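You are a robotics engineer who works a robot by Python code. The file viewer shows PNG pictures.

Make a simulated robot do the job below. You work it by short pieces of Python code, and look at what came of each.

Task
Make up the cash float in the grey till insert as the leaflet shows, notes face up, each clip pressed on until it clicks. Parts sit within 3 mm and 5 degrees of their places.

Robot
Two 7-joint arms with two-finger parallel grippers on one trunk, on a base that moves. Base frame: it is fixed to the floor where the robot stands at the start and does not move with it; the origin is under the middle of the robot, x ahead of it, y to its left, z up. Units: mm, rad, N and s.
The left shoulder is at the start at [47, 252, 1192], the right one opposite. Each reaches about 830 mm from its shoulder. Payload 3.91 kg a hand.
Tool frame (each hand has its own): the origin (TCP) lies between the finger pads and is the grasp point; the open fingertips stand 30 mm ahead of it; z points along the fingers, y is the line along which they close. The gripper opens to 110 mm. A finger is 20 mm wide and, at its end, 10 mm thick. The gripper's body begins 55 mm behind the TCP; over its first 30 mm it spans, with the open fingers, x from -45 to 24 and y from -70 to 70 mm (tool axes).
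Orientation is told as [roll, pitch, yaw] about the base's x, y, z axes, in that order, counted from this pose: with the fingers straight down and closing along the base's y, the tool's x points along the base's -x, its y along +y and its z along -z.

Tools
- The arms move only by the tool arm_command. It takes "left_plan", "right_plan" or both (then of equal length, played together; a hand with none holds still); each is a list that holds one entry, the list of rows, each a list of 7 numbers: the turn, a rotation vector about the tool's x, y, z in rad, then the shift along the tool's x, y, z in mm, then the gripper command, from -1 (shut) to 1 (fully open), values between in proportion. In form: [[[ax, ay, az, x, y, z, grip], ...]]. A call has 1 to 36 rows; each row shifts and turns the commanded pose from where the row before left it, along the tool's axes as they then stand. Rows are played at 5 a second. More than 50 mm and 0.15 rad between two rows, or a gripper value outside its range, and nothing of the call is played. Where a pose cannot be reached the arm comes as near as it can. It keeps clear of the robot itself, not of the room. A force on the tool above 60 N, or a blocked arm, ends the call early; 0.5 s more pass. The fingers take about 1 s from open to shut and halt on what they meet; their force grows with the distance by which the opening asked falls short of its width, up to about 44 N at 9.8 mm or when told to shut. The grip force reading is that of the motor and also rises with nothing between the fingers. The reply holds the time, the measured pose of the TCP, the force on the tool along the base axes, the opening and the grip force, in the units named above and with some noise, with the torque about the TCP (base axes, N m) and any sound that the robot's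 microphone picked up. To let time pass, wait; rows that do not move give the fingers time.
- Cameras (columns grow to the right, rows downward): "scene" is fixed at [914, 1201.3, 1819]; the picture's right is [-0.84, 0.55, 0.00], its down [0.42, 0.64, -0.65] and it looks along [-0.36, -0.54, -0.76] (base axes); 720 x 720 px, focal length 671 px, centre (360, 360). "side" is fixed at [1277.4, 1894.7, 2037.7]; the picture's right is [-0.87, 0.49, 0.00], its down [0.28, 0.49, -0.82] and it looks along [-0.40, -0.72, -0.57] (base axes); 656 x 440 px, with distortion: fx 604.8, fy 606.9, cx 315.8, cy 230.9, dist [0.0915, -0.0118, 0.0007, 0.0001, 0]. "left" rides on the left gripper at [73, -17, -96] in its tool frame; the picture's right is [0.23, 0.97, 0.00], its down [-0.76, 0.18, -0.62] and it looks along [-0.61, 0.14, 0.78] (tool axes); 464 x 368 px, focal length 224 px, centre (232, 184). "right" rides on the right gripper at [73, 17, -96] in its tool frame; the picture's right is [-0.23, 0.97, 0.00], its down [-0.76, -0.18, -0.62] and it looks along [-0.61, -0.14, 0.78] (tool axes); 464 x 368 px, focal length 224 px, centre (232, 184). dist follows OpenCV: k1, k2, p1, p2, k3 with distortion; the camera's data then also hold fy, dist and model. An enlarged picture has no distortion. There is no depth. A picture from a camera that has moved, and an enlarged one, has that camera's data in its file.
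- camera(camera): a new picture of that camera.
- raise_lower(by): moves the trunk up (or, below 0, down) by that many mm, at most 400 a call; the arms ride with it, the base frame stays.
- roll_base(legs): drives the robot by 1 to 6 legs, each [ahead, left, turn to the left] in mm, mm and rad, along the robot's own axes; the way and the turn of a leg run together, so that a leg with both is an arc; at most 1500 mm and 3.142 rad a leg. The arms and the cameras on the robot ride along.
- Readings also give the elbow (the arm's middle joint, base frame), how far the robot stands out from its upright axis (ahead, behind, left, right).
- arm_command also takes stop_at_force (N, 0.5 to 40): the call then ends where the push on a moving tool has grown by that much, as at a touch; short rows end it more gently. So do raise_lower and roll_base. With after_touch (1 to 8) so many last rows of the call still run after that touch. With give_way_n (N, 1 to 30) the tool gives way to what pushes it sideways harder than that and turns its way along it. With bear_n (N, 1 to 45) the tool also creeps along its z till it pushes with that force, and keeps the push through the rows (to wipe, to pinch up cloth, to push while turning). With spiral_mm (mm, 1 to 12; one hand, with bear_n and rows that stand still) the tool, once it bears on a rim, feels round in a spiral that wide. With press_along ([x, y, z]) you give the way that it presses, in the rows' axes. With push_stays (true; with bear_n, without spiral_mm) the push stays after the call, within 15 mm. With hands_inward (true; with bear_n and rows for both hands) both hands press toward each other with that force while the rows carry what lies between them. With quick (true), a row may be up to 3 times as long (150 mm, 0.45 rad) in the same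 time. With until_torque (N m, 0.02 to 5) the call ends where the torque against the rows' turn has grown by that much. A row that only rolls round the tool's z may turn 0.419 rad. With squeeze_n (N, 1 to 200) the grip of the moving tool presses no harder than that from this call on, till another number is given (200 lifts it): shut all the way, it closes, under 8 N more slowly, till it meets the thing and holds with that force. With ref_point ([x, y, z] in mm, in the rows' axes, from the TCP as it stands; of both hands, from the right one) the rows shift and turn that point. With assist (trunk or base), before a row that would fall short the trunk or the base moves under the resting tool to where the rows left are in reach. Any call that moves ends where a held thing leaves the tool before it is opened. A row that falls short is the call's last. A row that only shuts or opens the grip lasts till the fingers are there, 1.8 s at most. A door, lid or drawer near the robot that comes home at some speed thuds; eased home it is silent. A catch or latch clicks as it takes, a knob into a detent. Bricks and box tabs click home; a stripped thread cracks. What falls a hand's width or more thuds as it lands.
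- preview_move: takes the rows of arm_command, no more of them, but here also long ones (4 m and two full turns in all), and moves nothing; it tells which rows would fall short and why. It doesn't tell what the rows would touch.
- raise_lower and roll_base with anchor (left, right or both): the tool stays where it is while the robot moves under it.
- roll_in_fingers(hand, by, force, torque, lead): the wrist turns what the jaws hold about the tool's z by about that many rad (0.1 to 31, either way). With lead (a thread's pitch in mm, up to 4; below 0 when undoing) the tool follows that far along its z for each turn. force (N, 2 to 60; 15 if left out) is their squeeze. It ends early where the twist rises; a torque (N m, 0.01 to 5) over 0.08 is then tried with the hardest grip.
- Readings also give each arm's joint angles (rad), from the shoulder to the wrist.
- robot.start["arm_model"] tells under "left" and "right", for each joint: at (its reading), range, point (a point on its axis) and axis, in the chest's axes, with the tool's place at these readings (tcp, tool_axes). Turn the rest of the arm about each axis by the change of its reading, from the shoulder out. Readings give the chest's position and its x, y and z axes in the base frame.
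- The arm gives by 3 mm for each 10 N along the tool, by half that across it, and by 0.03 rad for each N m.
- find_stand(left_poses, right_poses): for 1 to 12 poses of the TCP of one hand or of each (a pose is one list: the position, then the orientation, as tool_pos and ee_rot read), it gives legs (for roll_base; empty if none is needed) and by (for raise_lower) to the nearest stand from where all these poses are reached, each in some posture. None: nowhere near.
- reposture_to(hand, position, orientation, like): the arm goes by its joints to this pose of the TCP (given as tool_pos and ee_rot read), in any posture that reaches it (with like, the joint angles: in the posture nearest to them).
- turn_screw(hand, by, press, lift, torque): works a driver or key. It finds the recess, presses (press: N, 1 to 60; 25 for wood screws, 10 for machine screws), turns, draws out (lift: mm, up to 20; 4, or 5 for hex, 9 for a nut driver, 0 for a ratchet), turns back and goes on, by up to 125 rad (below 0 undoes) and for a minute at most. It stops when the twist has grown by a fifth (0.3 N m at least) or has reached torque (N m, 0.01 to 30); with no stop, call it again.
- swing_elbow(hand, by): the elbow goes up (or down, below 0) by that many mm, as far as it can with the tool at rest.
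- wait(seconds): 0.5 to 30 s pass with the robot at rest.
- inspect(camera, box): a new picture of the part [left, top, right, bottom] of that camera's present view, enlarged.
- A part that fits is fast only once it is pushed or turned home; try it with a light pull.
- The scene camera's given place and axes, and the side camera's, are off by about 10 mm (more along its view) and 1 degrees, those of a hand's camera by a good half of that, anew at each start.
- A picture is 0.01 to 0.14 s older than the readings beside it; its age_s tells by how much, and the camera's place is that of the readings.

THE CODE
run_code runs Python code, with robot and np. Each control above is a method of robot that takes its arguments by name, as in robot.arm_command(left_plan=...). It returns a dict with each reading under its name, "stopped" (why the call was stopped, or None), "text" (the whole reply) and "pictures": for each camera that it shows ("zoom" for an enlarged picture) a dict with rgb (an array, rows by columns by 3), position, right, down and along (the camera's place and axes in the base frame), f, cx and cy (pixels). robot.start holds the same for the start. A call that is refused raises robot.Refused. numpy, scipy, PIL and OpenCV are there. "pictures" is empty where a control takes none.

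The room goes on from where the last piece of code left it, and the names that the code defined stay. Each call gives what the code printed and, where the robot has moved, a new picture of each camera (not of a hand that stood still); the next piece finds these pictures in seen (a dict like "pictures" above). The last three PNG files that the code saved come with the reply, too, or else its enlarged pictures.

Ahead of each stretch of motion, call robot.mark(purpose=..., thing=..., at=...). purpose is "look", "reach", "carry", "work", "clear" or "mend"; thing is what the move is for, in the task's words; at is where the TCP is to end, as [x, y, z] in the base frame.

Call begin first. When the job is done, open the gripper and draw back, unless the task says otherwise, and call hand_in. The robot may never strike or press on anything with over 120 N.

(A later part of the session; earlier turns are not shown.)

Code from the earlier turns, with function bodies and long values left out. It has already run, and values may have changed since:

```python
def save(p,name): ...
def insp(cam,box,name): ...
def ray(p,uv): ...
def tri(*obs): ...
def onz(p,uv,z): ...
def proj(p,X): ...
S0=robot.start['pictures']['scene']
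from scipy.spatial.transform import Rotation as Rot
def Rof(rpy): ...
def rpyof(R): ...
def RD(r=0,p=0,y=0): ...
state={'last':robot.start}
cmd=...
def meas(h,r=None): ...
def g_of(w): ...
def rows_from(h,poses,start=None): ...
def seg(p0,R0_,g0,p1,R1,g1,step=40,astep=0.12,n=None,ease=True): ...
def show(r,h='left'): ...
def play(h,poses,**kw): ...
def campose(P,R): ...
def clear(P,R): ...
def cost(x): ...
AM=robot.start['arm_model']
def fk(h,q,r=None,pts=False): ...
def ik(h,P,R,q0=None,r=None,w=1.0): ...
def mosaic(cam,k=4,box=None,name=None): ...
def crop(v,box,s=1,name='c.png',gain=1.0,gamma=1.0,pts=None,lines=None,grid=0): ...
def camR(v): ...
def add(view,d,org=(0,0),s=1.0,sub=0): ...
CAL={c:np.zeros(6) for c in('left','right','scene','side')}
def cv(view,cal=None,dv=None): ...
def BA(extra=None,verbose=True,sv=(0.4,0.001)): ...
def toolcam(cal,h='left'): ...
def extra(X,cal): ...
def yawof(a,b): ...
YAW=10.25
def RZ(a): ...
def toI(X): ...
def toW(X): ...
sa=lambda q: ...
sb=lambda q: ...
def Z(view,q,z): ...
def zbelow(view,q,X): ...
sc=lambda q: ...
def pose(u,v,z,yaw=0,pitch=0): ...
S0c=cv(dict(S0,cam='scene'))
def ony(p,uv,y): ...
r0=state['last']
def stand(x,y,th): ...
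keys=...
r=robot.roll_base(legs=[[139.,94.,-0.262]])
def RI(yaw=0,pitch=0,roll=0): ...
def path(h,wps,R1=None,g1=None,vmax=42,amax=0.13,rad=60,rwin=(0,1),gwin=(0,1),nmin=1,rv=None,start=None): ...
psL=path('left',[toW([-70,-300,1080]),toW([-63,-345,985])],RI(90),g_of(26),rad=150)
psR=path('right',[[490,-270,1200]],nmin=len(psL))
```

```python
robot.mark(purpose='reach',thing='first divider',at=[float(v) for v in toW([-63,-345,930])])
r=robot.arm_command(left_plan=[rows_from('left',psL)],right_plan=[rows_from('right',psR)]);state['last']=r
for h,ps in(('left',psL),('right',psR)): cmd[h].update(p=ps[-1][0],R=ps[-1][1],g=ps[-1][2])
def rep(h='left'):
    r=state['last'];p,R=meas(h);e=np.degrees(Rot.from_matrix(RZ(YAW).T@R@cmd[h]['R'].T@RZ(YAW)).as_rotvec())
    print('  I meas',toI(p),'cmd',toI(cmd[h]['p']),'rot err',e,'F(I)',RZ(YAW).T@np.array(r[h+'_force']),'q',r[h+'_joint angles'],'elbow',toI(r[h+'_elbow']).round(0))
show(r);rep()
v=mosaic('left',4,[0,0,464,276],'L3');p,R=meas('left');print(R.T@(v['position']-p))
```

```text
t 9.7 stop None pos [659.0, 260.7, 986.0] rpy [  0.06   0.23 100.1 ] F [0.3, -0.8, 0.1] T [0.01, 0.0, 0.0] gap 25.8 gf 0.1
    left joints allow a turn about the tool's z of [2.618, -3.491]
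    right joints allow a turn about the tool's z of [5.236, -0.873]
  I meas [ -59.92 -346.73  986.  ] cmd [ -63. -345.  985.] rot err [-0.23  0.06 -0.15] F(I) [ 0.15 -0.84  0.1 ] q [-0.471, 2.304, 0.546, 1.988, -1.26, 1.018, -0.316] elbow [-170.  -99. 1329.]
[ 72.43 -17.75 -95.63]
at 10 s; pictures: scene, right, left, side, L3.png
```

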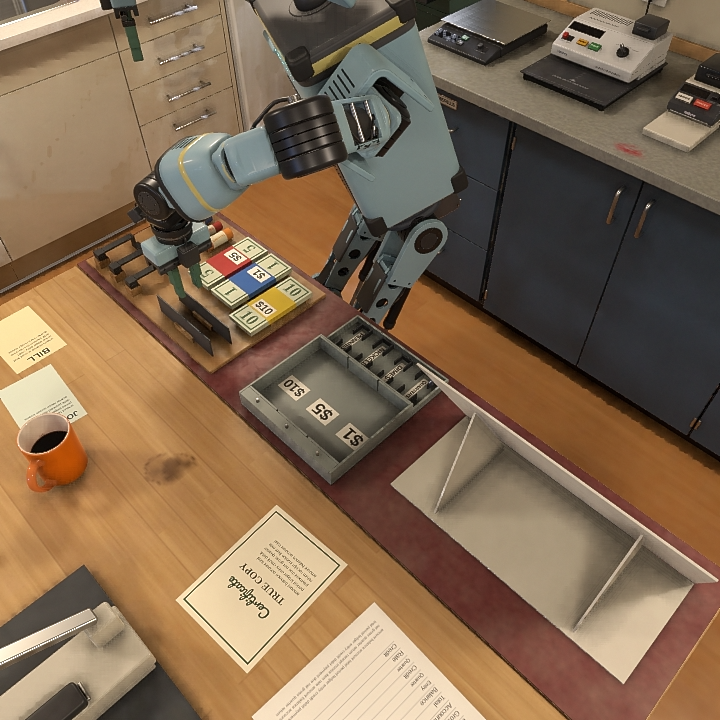

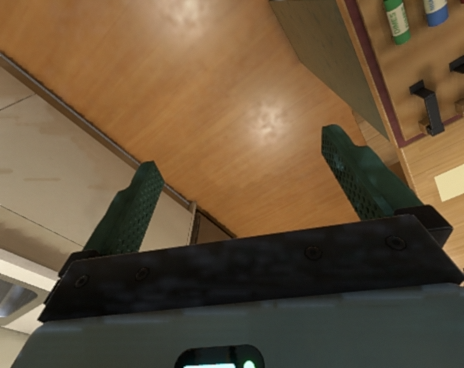

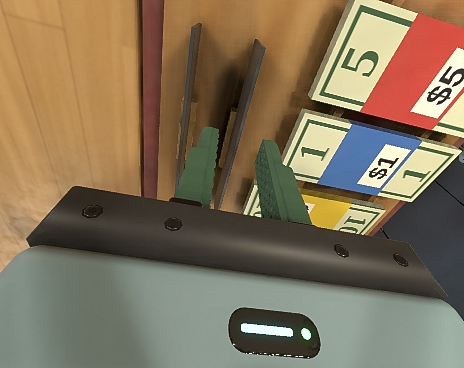

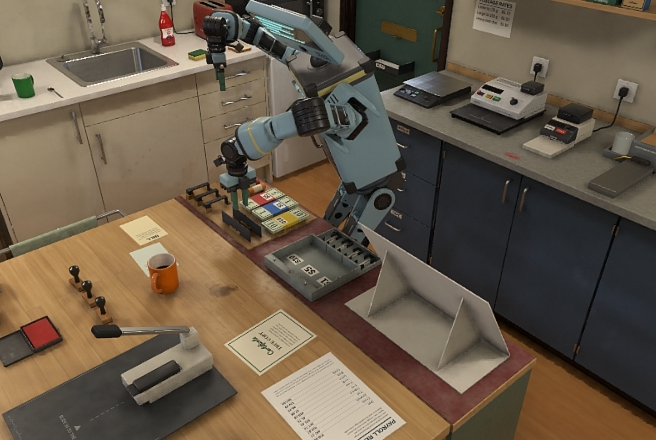

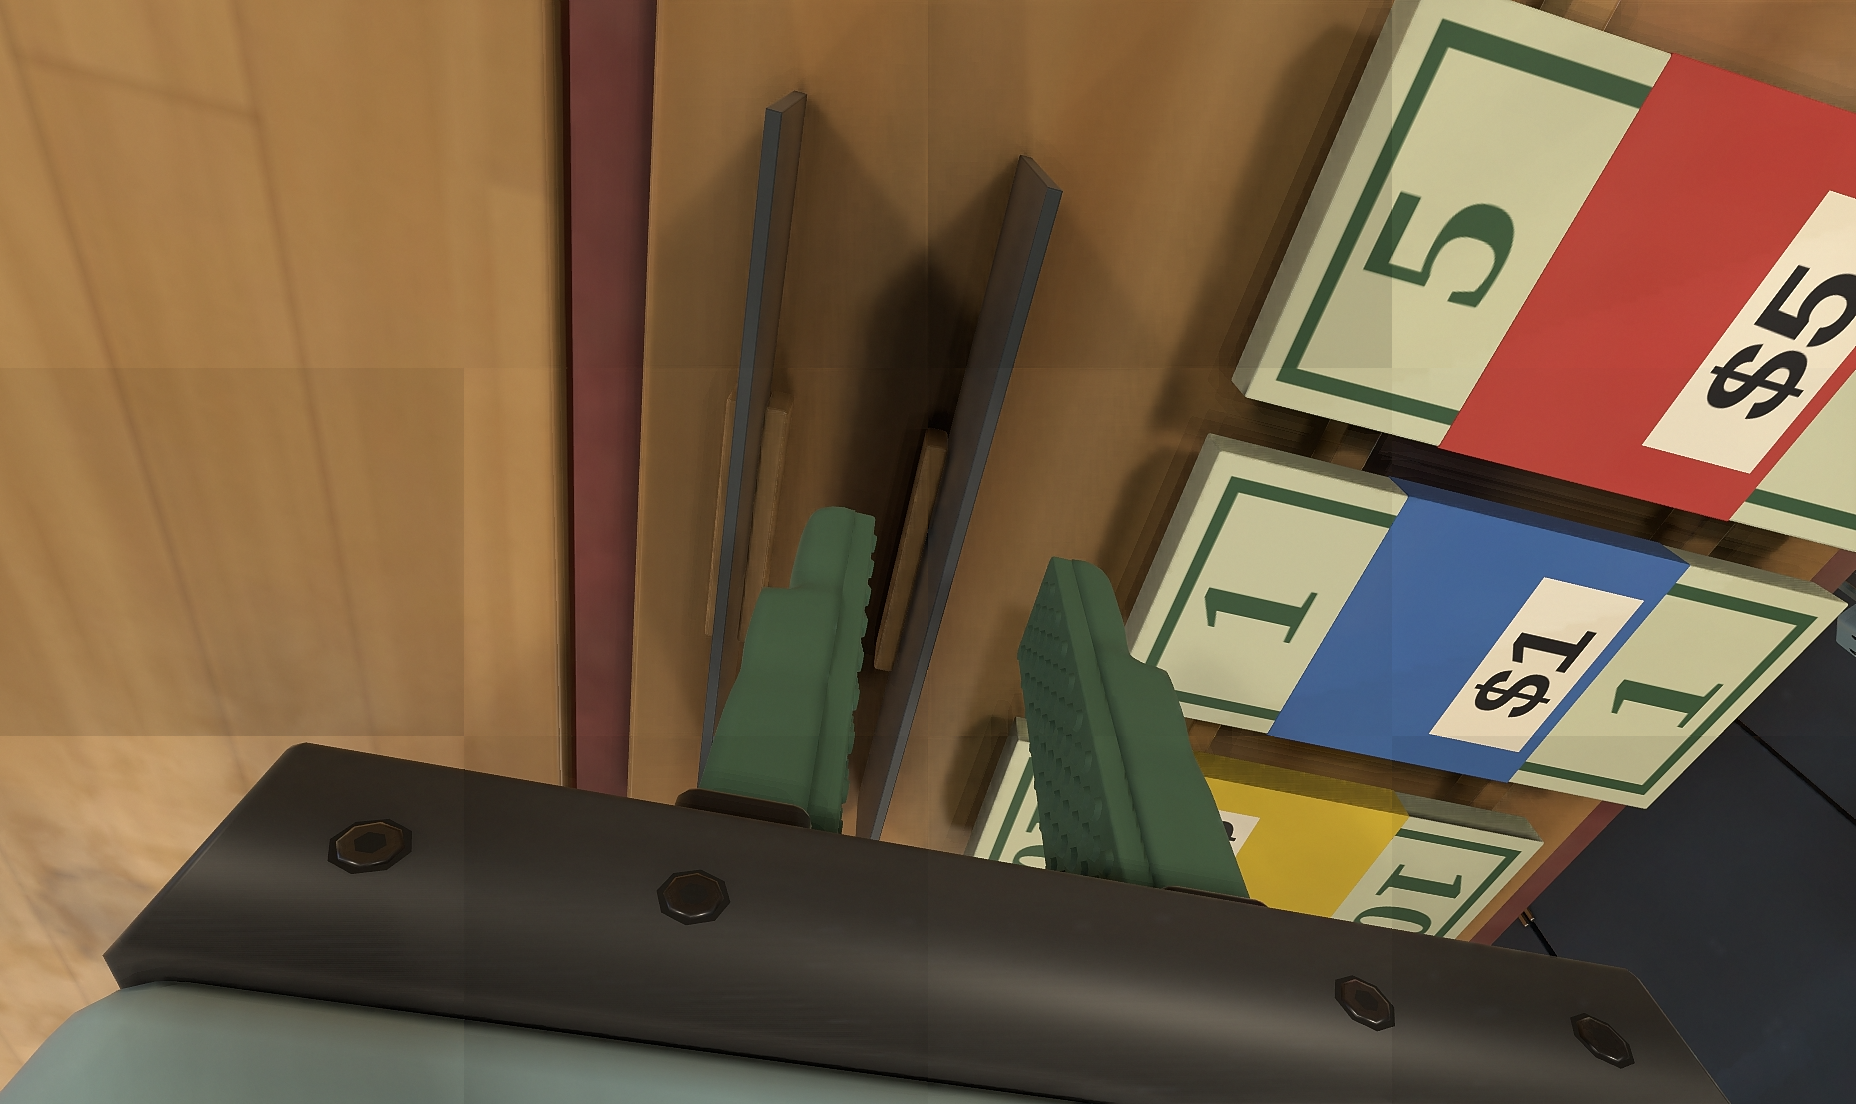

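```python
add('L3',dict(l1nr=(1644,601),l1nl=(1519,753),l1fl=(1429,734),l1fr=(1544,577),l5nl=(1751,474),l5fl=(1642,445),l5fr=(1830,191)),sub=6)
add('L3',dict(b5fl=(1245,397),b1fr=(1219,451),b1nr=(1847,603),b1nl=(1646,808),b10nr=(1543,841),d1r=(1054,190),d2r=(773,111)))
add('R2',dict(b5fr=(876,179),b5fl=(1050,48),b1fr=(1083,25),tnr=(210,162),d1r=(1046,237),d2r=(1078,330),c3fr=(863,488),c3fl=(901,465)))
PT,SD=BA(extra,sv=(0.8,0.0015))
for n in PT:
    if n[0] in 'bdpcn': print(n,toI(PT[n]),SD[n])
def handpose(view,h='left'):
    c=cv(view);t=toolcam(CAL[h],h);R=camR(c)@camR(t).T;return c['position']-R@t['position'],R
def angI(R,Rref): return np.degrees(Rot.from_matrix(RZ(YAW).T@R@Rref.T@RZ(YAW)).as_rotvec())
p,R=handpose('L3');print('hand',toI(p),angI(R,RI(90)))
```

```text
left [-2.91  5.18 -5.06] [ 0.13 -0.3  -0.35] sd [0.37 0.36 0.42] [0.11 0.11 0.09]
right [-2.99 -2.46 -4.53] [-0.25  0.16 -0.37] sd [0.42 0.44 0.46] [0.14 0.13 0.1 ]
scene [ 7.1   4.27 -8.15] [0.2  0.49 1.34] sd [2.73 2.17 2.5 ] [0.09 0.12 0.09]
L0 rms 1.15 dv [ 0.66  0.68 -0.35] [1.01 2.15 0.81] [('b1nl', 2.4), ('tnl', 2.5)]
L1b rms 0.74 dv [-0.55 -0.6  -0.65] [-0.31 -1.89  0.29] []
L3 rms 0.64 dv [ 0.66 -0.81  0.35] [-0.    0.23 -1.35] []
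R0 rms 1.06 dv [ 0.31  0.22 -0.15] [-0.04  0.03 -0.84] [('l1fr', 3.1)]
R2 rms 0.63 dv [ 0.42  0.46 -0.22] [-0.27  0.37  1.48] []
S0 rms 0.83 dv [ 0.  0. -0.] [0. 0. 0.] [('l5nl', 2.8)]
pin5 [  0.2   -0.03 920.75] [0.96 0.97 0.96]
pin1 [  0.25  75.17 920.81] [1.02 1.08 0.97]
cnl [-277.7   114.51  895.54] [0.82 1.11 0.99]
nnr [-182.51 -114.39  913.24] [0.69 0.79 0.92]
nnl [-181.9   115.51  913.3 ] [0.85 1.07 0.92]
nfl [  9.08 115.99 913.34] [1.07 1.15 0.94]
b10nr [-249.95 -280.85  905.98] [0.59 0.56 0.92]
b10nl [-250.08 -214.87  906.32] [0.59 0.62 0.93]
b10fl [ -94.61 -215.52  906.65] [0.72 0.66 0.96]
b10fr [ -94.81 -280.99  906.03] [0.72 0.62 0.95]
b1nr [-268.68 -364.48  905.72] [0.6  0.55 0.91]
b1nl [-268.66 -298.47  905.91] [0.59 0.57 0.92]
b1fl [-113.38 -298.49  906.2 ] [0.71 0.61 0.95]
b1fr [-113.16 -364.56  906.22] [0.69 0.56 0.92]
b5nr [-268.68 -441.08  906.04] [0.67 0.61 0.95]
b5nl [-268.49 -375.71  905.59] [0.63 0.58 0.95]
b5fl [-113.59 -375.73  905.67] [0.69 0.56 0.93]
b5fr [-113.12 -441.4   905.53] [0.74 0.59 0.94]
d1r [ -62.38 -403.11  928.91] [0.74 0.58 0.91]
d1l [ -62.72 -234.78  928.73] [0.77 0.68 0.92]
d2r [ -19.31 -403.23  928.94] [0.79 0.62 0.92]
d2l [ -19.5  -234.45  928.77] [0.83 0.72 0.93]
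c3fr [  -2.29 -497.98  919.59] [0.91 0.71 1.  ]
c3fl [  -2.63 -479.55  919.3 ] [0.89 0.7  0.99]
hand [ -59.55 -346.67  984.86] [-0.21  0.01 -0.21]
at 10 s; pictures: none, as the robot has not moved
```

```python
def sync(view=None,h='left'):
    p,R=handpose(view,h) if view else meas(h);cmd[h].update(p=p,R=R)
def hold(n,g=None,h='left',base=None):
    b=base or (cmd[h]['p'],cmd[h]['R'],cmd[h]['g'])
    return [(b[0],b[1],b[2] if g is None else g)]*n
def fl(P): return [round(float(v),1) for v in P]
sync('L3')
G=toW([-62.55,-343,932])
ps=path('left',[toW([-62.55,-343,965]),G],RI(90.1),vmax=16,rad=10,rwin=(0,.5))
r=play('left',ps+hold(1,base=ps[-1]),stop_at_force=None) if False else play('left',ps+hold(1,base=ps[-1]))
rep()
r=play('left',hold(1,-1));rep()
```

```text
t 11.2 stop None pos [654.2, 265.3, 932.4] rpy [  0.06   0.06 100.61] F [-0.2, -0.2, -0.1] T [0.01, -0.02, 0.02] gap 25.8 gf 0.1
    left joints allow a turn about the tool's z of [2.793, -3.316]
  I meas [ -63.83 -341.35  932.4 ] cmd [ -62.55 -343.    932.  ] rot err [-0.06  0.06  0.26] F(I) [-0.23 -0.16 -0.1 ] q [-0.583, 2.327, 0.503, 1.984, -1.356, 0.897, -0.257] elbow [-153. -113. 1308.]
t 12.0 stop None pos [654.9, 267.1, 932.0] rpy [ -0.11  -0.06 100.44] F [4.1, 2.1, 0.1] T [0.05, -0.1, -0.06] gap 1.3 gf 44.1
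    left joints allow a turn about the tool's z of [2.793, -3.316]
  I meas [ -62.82 -339.7   932.  ] cmd [ -62.55 -343.    932.  ] rot err [ 0.06 -0.11  0.09] F(I) [4.41 1.34 0.1 ] q [-0.579, 2.325, 0.501, 1.984, -1.361, 0.895, -0.255] elbow [-153. -113. 1308.]
at 12 s; pictures: scene, left, side
```

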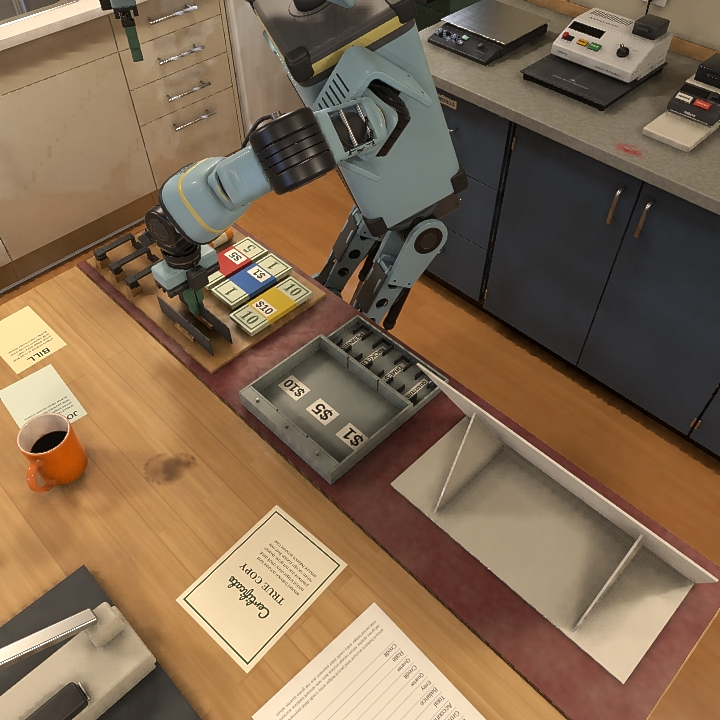

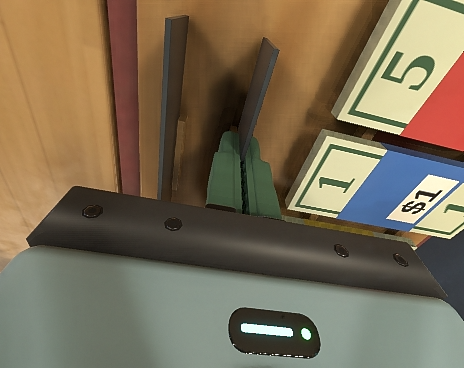

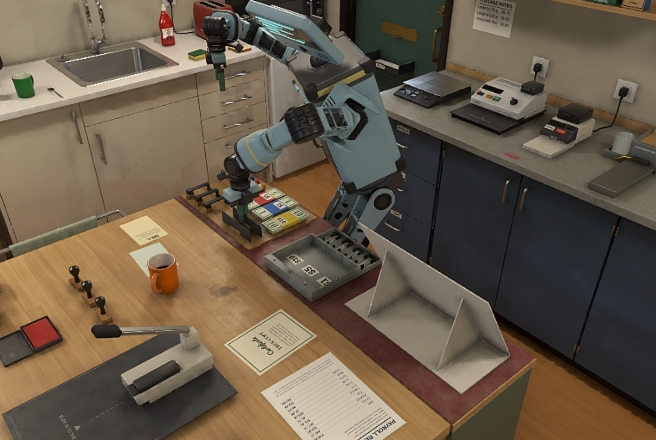

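```python
mosaic('left',4,[116,0,464,276],'L4')
H1=toW([-70,-37.5,968])
robot.mark(purpose='carry',thing='first divider',at=fl(toW([-70,-37.5,930])))
ps=path('left',[toW([-62,-343,1005]),toW([-70,-37.5,1010]),H1],RI(180),rad=[40,35],rwin=(0.17,0.88),vmax=36)
print(len(ps),robot.preview_move(left_plan=[rows_from('left',ps)])['text'])
for p,R,g in ps: print(toI(p),np.degrees(rpyof(R))[2].round(0))
```

```text
19 every row is in reach
[ -62.49 -343.    939.7 ] 100.0
[ -62.38 -343.    955.1 ] 100.0
[ -62.24 -341.65  978.09] 100.0
[ -62.39 -330.23  997.61] 101.0
[ -62.9  -308.8  1005.32] 109.0
[ -63.5  -285.73 1005.94] 116.0
[ -64.1  -262.64 1006.32] 124.0
[ -64.71 -239.56 1006.69] 131.0
[ -65.31 -216.47 1007.07] 138.0
[ -65.92 -193.39 1007.45] 146.0
[ -66.52 -170.3  1007.83] 153.0
[ -67.13 -147.22 1008.2 ] 161.0
[ -67.73 -124.13 1008.58] 168.0
[ -68.34 -101.05 1008.96] 176.0
[ -68.94  -77.96 1009.34] -177.0
[ -69.54  -55.16 1006.88] -170.0
[-69.94 -39.68 990.86] -170.0
[-70.  -37.5 975.7] -170.0
[-70.  -37.5 968. ] -170.0
at 12 s; pictures: scene, side, L4.png
```

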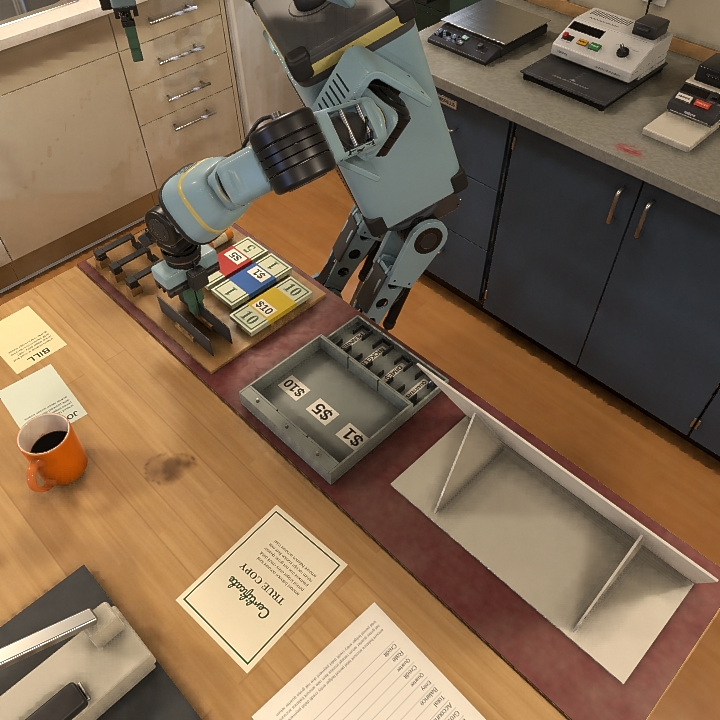

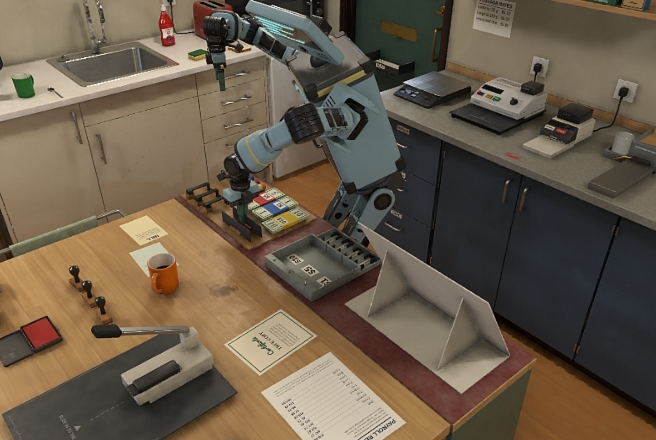

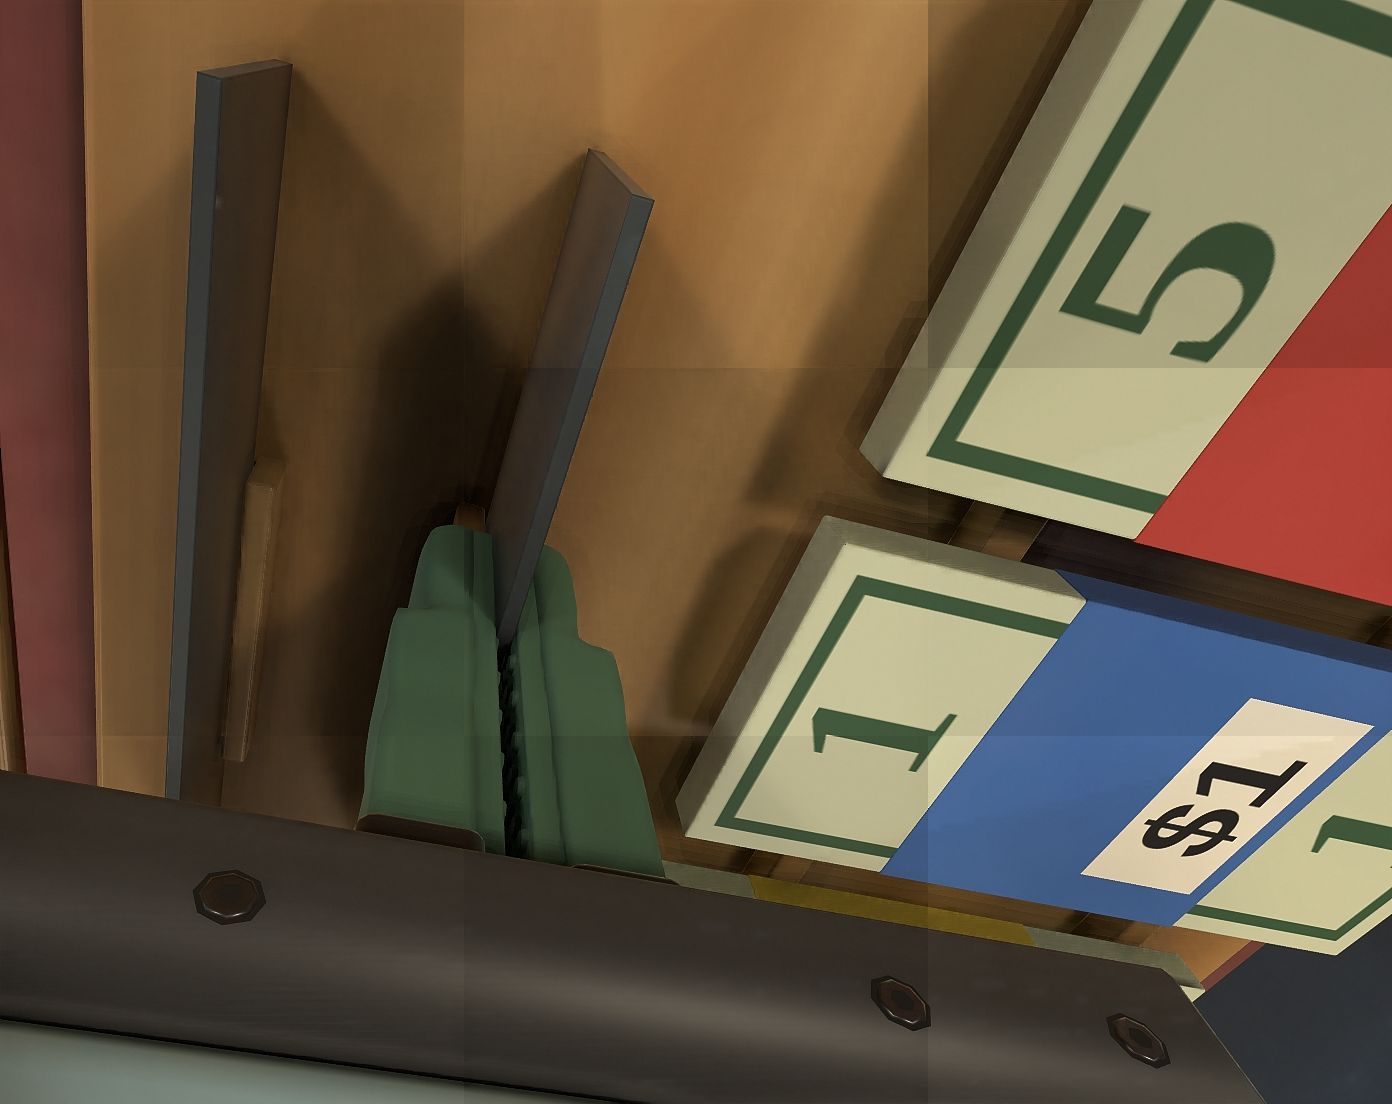

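```python
r=play('left',ps);rep()
mosaic('left',4,[0,0,464,276],'L5')
v=mosaic('scene',6,[230,320,470,500],'S5');
```

```text
t 16.2 stop None pos [591.1, 564.9, 969.5] rpy [  -0.34   -0.17 -169.65] F [0.4, -0.1, 1.0] T [0.02, 0.02, 0.0] gap 1.3 gf 44.1
    left joints allow a turn about the tool's z of [3.491, -3.491]
  I meas [-72.61 -35.3  969.5 ] cmd [-70.  -37.5 968. ] rot err [0.34 0.17 0.1 ] F(I) [ 0.38 -0.17  1.  ] q [0.691, 2.005, -0.806, 1.901, -1.283, 1.042, 0.456] elbow [-326.   53. 1308.]
at 16 s; pictures: scene, left, side, L5.png, S5.png
```

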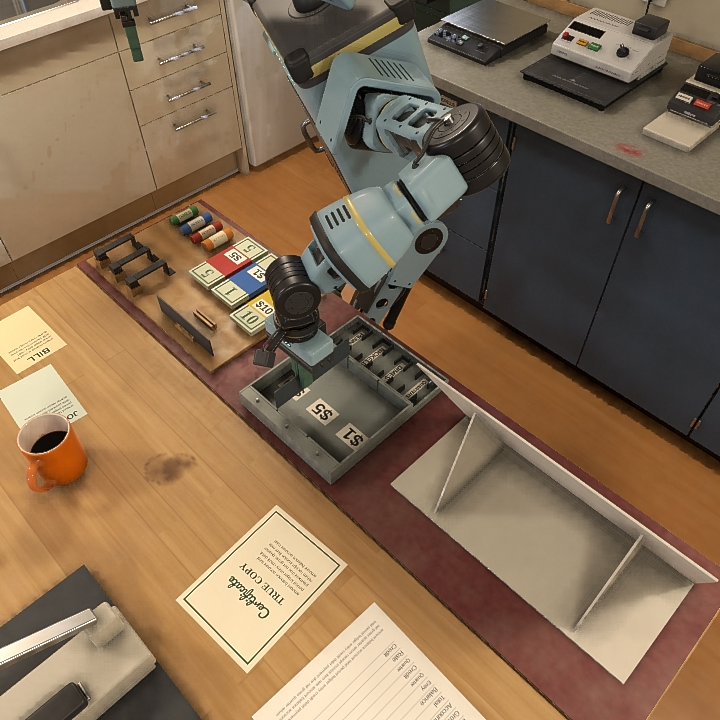

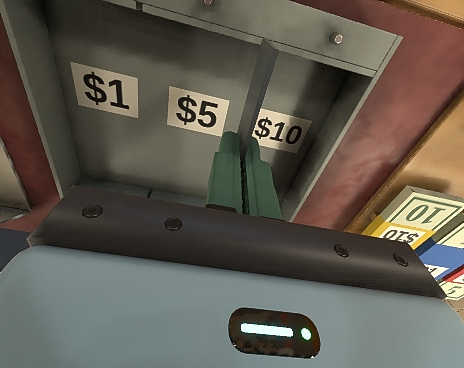

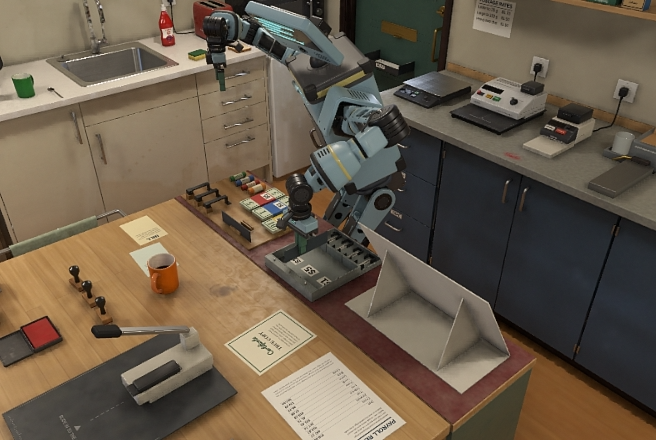

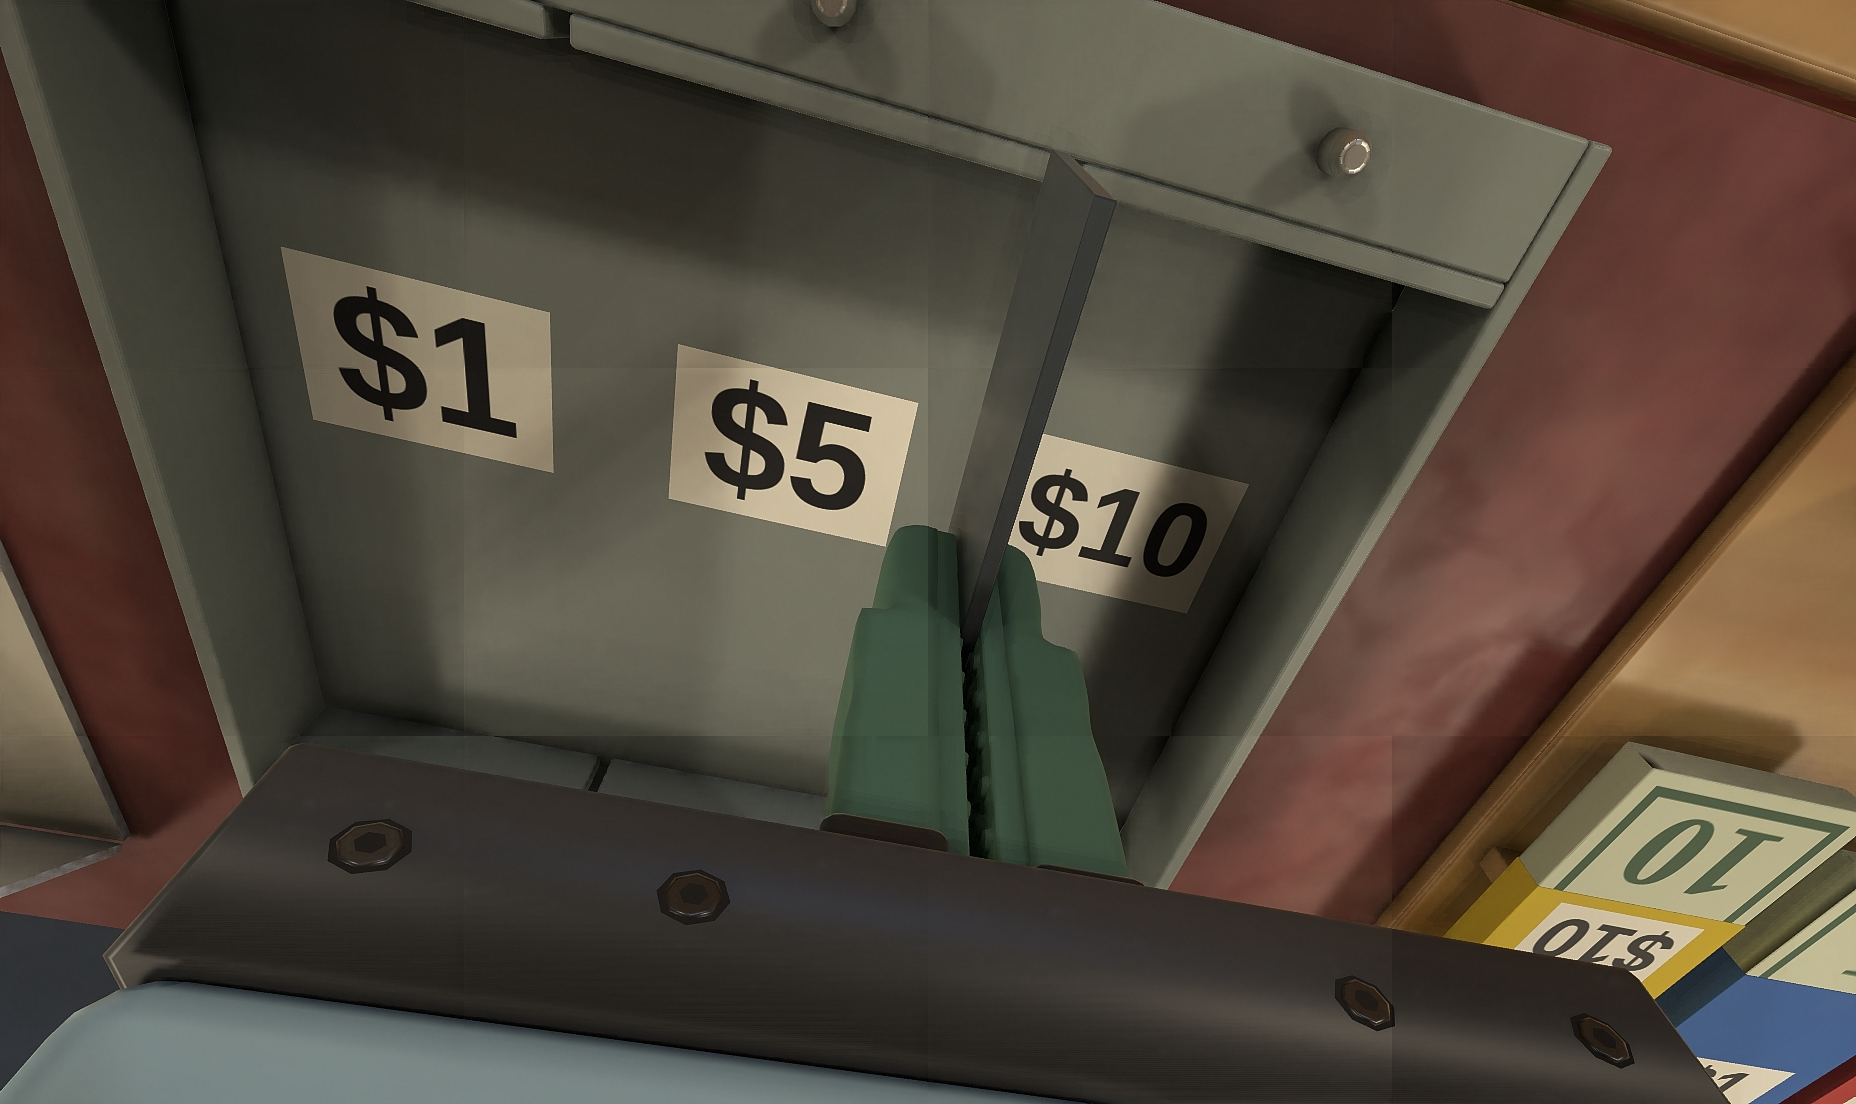

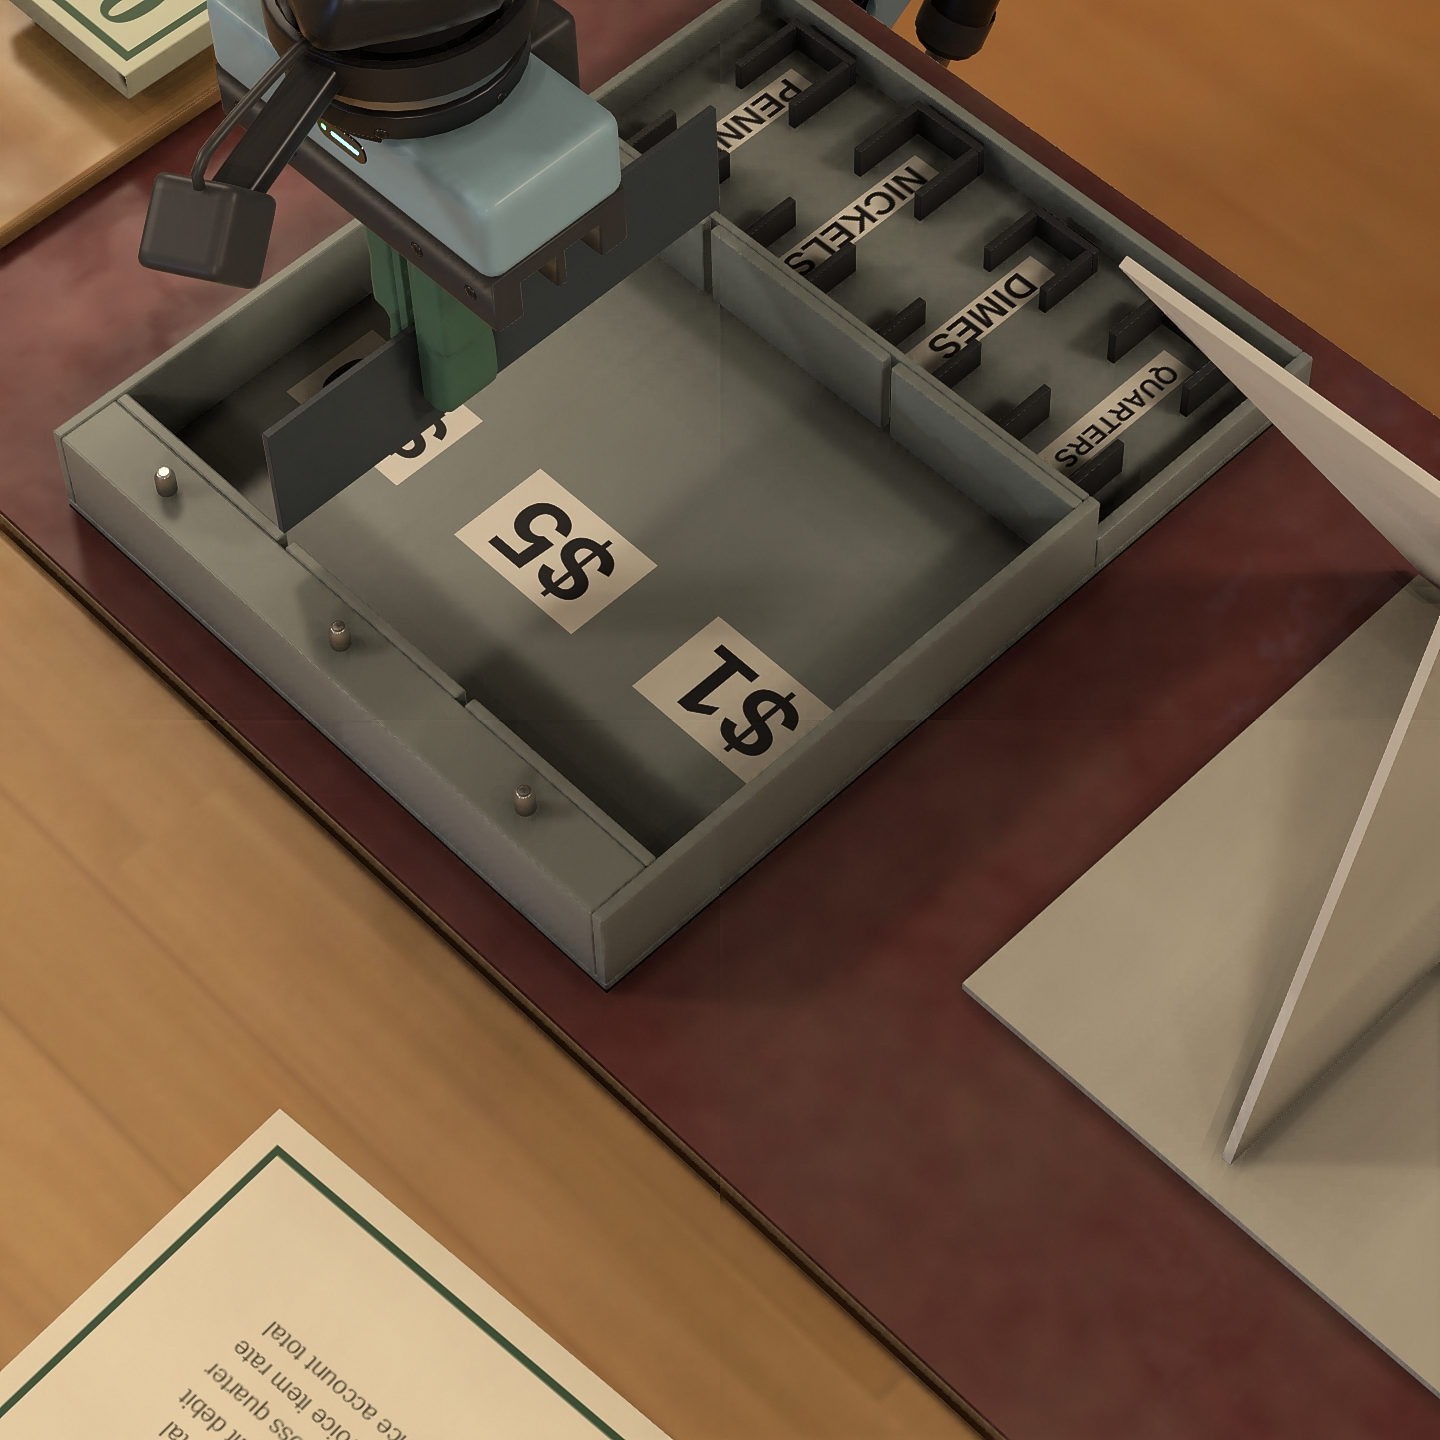

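```python
add('L5',dict(i1fl=(281,247),i1fr=(550,313),i1nr=(553,472),i1nl=(313,419),i5fl=(678,344),i5fr=(918,403),i5nl=(669,498),i10fr=(1249,484),i10nr=(1187,613)),sub=5)
add('L5',dict(pin10=(1354,156),pin5=(832,4),nfr=(1612,148),b10fl=(1645,768)))
add('L4',dict(l1nr=(1374,726),l1nl=(1191,894),l1fl=(1081,874),l1fr=(1251,698)),sub=5)
add('L4',dict(b5fl=(883,476),b1fr=(846,544),b1fl=(685,836),b1nl=(1337,955),d2r=(208,76)))
PT,SD=BA(extra,sv=(0.8,0.0015))
for n in PT:
    if n[0] in 'ipn': print(n,toI(PT[n]))
p,R=handpose('L5');print('hand',toI(p),angI(R,RI(180)))
p4,R4=handpose('L4');print('hand4',toI(p4),angI(R4,RI(90)))
crop('L5',[990,120,1170,260],6,'a.png',gamma=0.6,grid=20)
crop('S5',[230,410,340,570],7,'b.png',gamma=0.55,grid=20)
crop('S5',[660,90,770,300],6,'c.png',gamma=0.55,grid=20)
```

```text
left [-3.33  4.97 -5.44] [ 0.05 -0.16 -0.36] sd [0.33 0.33 0.42] [0.09 0.09 0.08]
right [-3.04 -2.45 -4.53] [-0.23  0.18 -0.39] sd [0.4  0.42 0.45] [0.13 0.12 0.1 ]
scene [ 5.83  2.81 -6.94] [0.19 0.55 1.27] sd [2.24 1.72 1.86] [0.08 0.1  0.08]
L0 rms 1.29 dv [ 0.26  0.34 -0.13] [1.88 0.99 0.82] [('i10nr', 2.2), ('b1nl', 3.0), ('tnl', 2.4)]
L1b rms 0.85 dv [-0.8  -0.77 -1.24] [ 0.19 -3.   -0.04] []
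L3 rms 0.82 dv [ 1.22 -0.16  0.87] [ 0.77 -0.17 -2.67] [('b1fr', 2.3)]
L4 rms 0.82 dv [-0.09 -0.94 -0.22] [-0.93  0.2   2.32] []
L5 rms 1.33 dv [-0.36 -0.   -1.96] [-0.61  1.49 -0.94] [('b10fl', 4.6)]
R0 rms 1.18 dv [0.49 0.03 0.01] [-0.14 -0.06 -1.05] [('l1fr', 3.0), ('b10fl', 2.4), ('d2l', 2.4)]
R2 rms 0.63 dv [ 0.46  0.31 -0.44] [-0.    0.62  1.64] []
S0 rms 0.91 dv [ 0.  0. -0.] [0. 0. 0.] [('l5nl', 2.7)]
i10nr [ -95.03 -100.53  882.35]
i10nl [-95.19 -50.64 882.26]
i10fl [-61.23 -50.61 882.24]
i10fr [ -61.08 -100.52  882.29]
i5nr [-95.24 -25.53 882.24]
i5nl [-95.24  24.49 882.31]
i5fl [-61.27  24.51 882.26]
i5fr [-61.25 -25.57 882.2 ]
i1nr [-95.31  49.66 882.29]
i1fr [-61.33  49.69 882.29]
pin10 [  0.04 -75.34 921.67]
pin5 [ -0.76  -0.5  921.44]
pin1 [ -0.56  74.59 921.53]
nnr [-183.17 -114.84  913.8 ]
nnl [-182.73  114.7   913.88]
nfl [  8.21 115.32 913.94]
nfr [   9.88 -114.73  913.91]
i1nl [-95.34  99.51 882.35]
i1fl [-61.46  99.52 882.3 ]
hand [-70.81 -34.49 969.82] [0.26 0.29 0.18]
hand4 [ -62.81 -340.59  930.86] [-0.01 -0.06  0.03]
at 16 s; pictures: a.png, b.png, c.png
```

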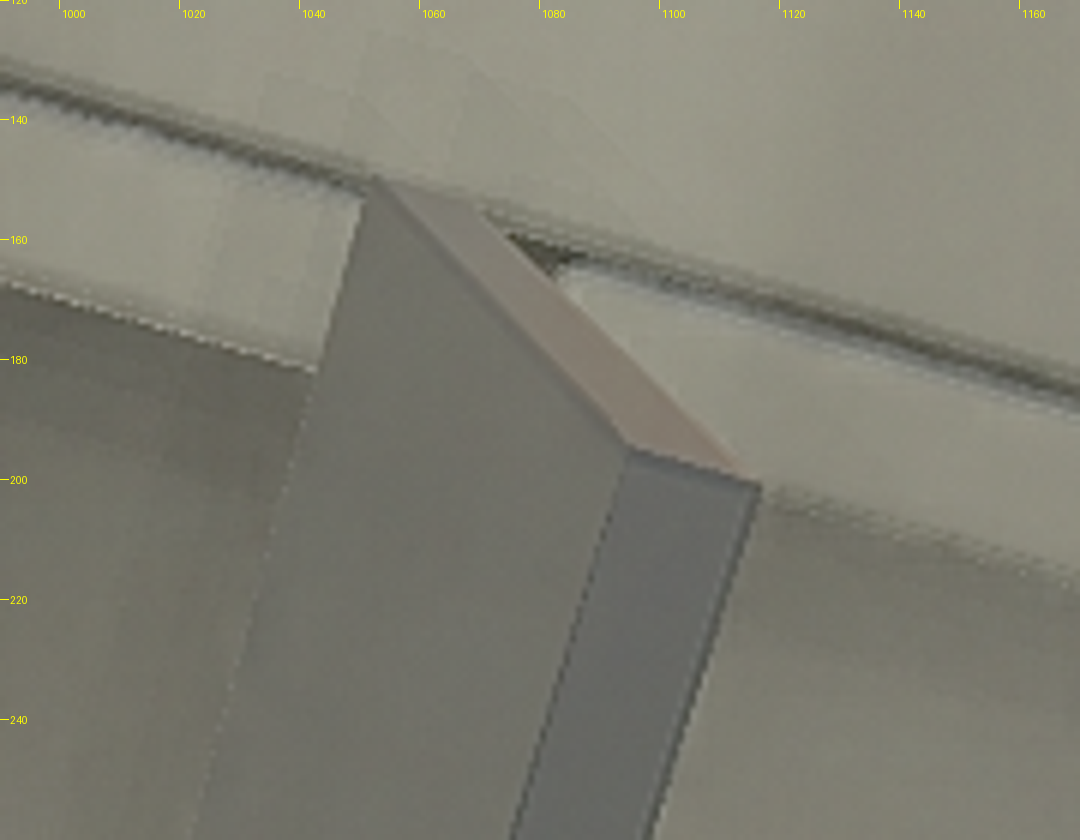

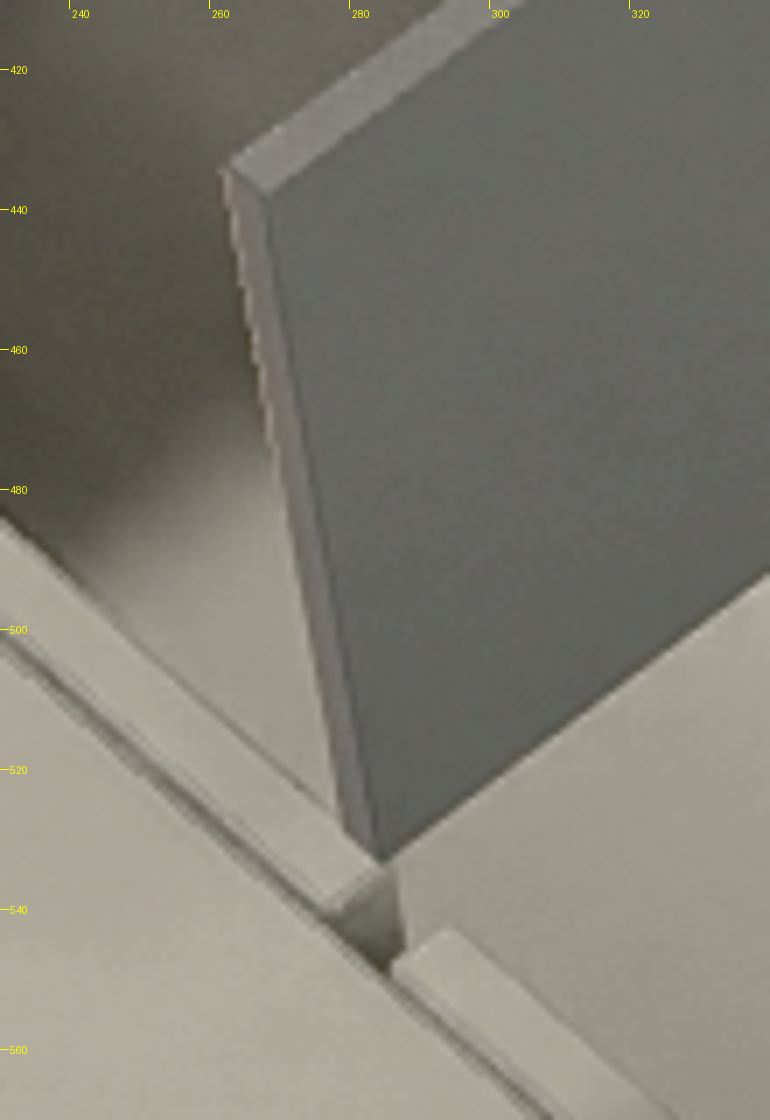

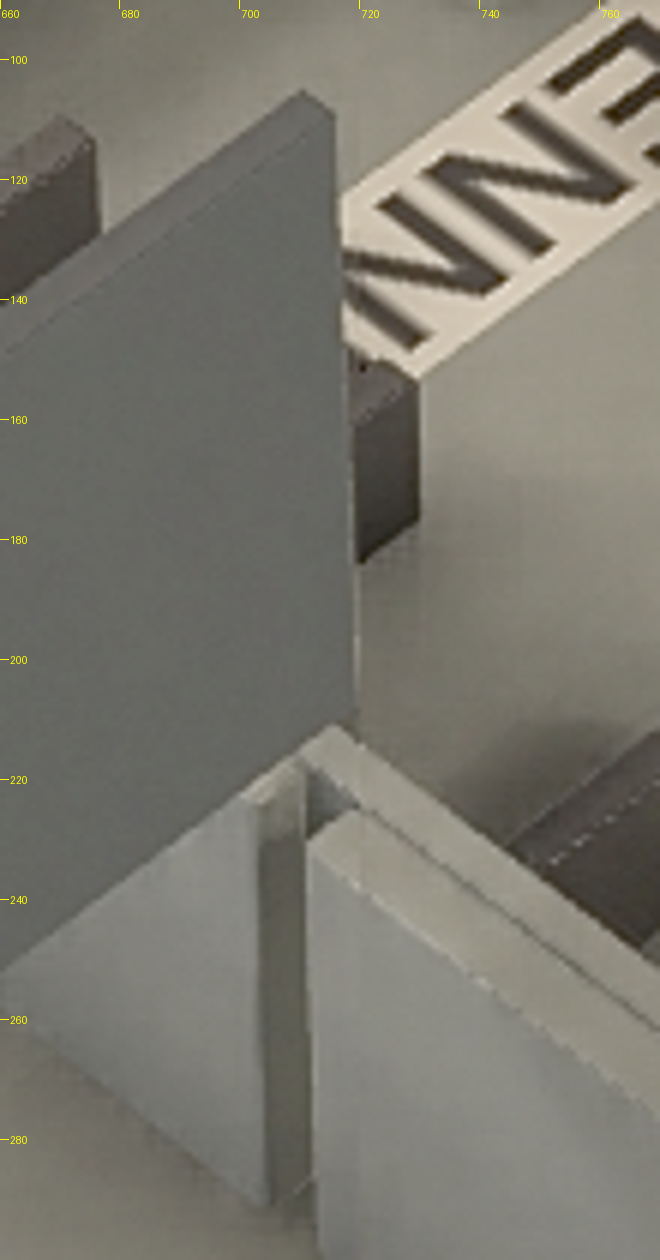

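```python
# re-centre the insert frame on the floor labels
A=[];B=[]
for n,vc in(('i10',-75),('i5',0),('i1',75)):
    for s,(a,b) in dict(nr=(-95,-25),nl=(-95,25),fl=(-61,25),fr=(-61,-25)).items():
        if n+s in PT: A.append([a,b+vc]);B.append(PT[n+s][:2])
A=np.array(A,float);B=np.array(B)
def rigid2(A,B):
    a=A-A.mean(0);b=B-B.mean(0);th=np.arctan2((a[:,0]*b[:,1]-a[:,1]*b[:,0]).sum(),(a*b).sum())
    Q=RZ(np.degrees(th))[:2,:2];return np.degrees(th),B.mean(0)-Q@A.mean(0),np.abs(b-a@Q.T).max()
YAW,o2,e=rigid2(A,B);O=np.r_[o2,0];print(YAW,O,e)
for n in('pin10','pin5','pin1','nnr','nnl','nfl','nfr'): print(n,toI(PT[n]))
def T2(a,qa,b,qb):
    X,e=tri((cv(a),qa),(cv(b),qb));return toI(X),e
print('far top +v',T2('L5',(1094.5,194.8),'S5',(268,438)),'-v',T2('L5',(1117,200.5),'S5',(262,433.7)))
print('far bot +v',T2('L5',(1052.5,149),'S5',(284.5,533.7)),'-v',T2('L5',(1069,153.5),'S5',(279,528.5)))
for z in(966.5,967.5): print('near top',Z('S5',(710.5,105),z),Z('S5',(716,109.5),z))
for z in(922.5,923.5): print('near bot',Z('S5',(719.5,208.5),z))
zt=913.9
print('far slot',[Z('S5',q,zt) for q in[(277,540.5),(286,547.5),(294,542.5)]])
print('near slot',[Z('S5',q,zt) for q in[(702,223),(711.5,231),(719.5,225),(710,217)]])
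print('far slot L5',[Z('L5',q,zt) for q in[(1086,163),(1000,137.5),(1150,182),(1042,182),(570,14),(570,45),(546,8),(543,37)]])
p,R=handpose('L5');print('hand',toI(p),angI(R,RI(180)))
```

```text
10.33363722176179 [656.09 612.13   0.  ] 0.1809589416431976
pin10 [  0.18 -74.96 921.67]
pin5 [ -0.52  -0.11 921.44]
pin1 [ -0.2   74.98 921.53]
nnr [-183.09 -114.18  913.8 ]
nnl [-182.32  115.35  913.88]
nfl [  8.62 115.7  913.94]
nfr [   9.96 -114.36  913.91]
far top +v (array([ -8.45, -32.44, 968.6 ]), [0.1, 0.1]) -v (array([ -8.39, -34.9 , 968.3 ]), [0.1, 0.1])
far bot +v (array([ -8.78, -32.59, 925.2 ]), [0.1, 0.1]) -v (array([ -8.7 , -34.94, 925.4 ]), [0.1, 0.1])
near top [-178.59  -36.72  966.5 ] [-178.47  -34.33  966.5 ]
near top [-177.96  -36.04  967.5 ] [-177.84  -33.65  967.5 ]
near bot [-179.    -34.58  922.5 ]
near bot [-178.4   -33.94  923.5 ]
far slot [array([-10.42, -39.46, 913.9 ]), array([-10.63, -35.81, 913.9 ]), array([-13.33, -35.55, 913.9 ])]
near slot [array([-176.43,  -39.68,  913.9 ]), array([-176.23,  -35.39,  913.9 ]), array([-179.57,  -35.4 ,  913.9 ]), array([-179.78,  -39.69,  913.9 ])]
far slot L5 [array([ -9.98, -39.51, 913.9 ]), array([ -9.93, -26.08, 913.9 ]), array([-10.02, -49.75, 913.9 ]), array([-13.85, -33.86, 913.9 ]), array([-10.15,  35.83, 913.9 ]), array([-13.65,  35.87, 913.9 ]), array([-10.26,  39.06, 913.9 ]), array([-13.62,  39.56, 913.9 ])]
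hand [-70.62 -33.99 969.82] [0.26 0.29 0.1 ]
at 16 s; pictures: none, as the robot has not moved
```

```python
sync('L5')
def RotI(ru=0,rv=0,rz=0): return RZ(YAW)@Rot.from_rotvec(np.radians([ru,rv,rz])).as_matrix()@RZ(YAW).T
ps=path('left',[toW([-72.8,-37.8,960])],RotI(0,-0.29,0)@cmd['left']['R'],nmin=3)
r=play('left',ps);rep()
mosaic('left',4,[0,0,464,184],'L6')
mosaic('scene',6,[250,330,370,450],'S6')
crop('L6',[990,100,1170,240],6,'a.png',gamma=0.6,grid=20)
crop('S6',[110,370,220,530],7,'b.png',gamma=0.55,grid=20)
crop('S6',[540,50,650,260],6,'c.png',gamma=0.55,grid=20)
```

```text
t 17.1 stop None pos [589.5, 561.5, 958.9] rpy [  -0.06    0.11 -169.48] F [0.7, 0.9, -0.7] T [-0.02, -0.07, -0.02] gap 1.3 gf 44.1
    left joints allow a turn about the tool's z of [3.491, -3.491]
  I meas [-74.6  -37.87 958.9 ] cmd [-72.8 -37.8 960. ] rot err [-0.21 -0.11  0.09] F(I) [ 0.85  0.76 -0.7 ] q [0.684, 1.995, -0.824, 1.916, -1.304, 1.005, 0.476] elbow [-322.   57. 1304.]
at 17 s; pictures: scene, left, side, a.png, b.png, c.png
```

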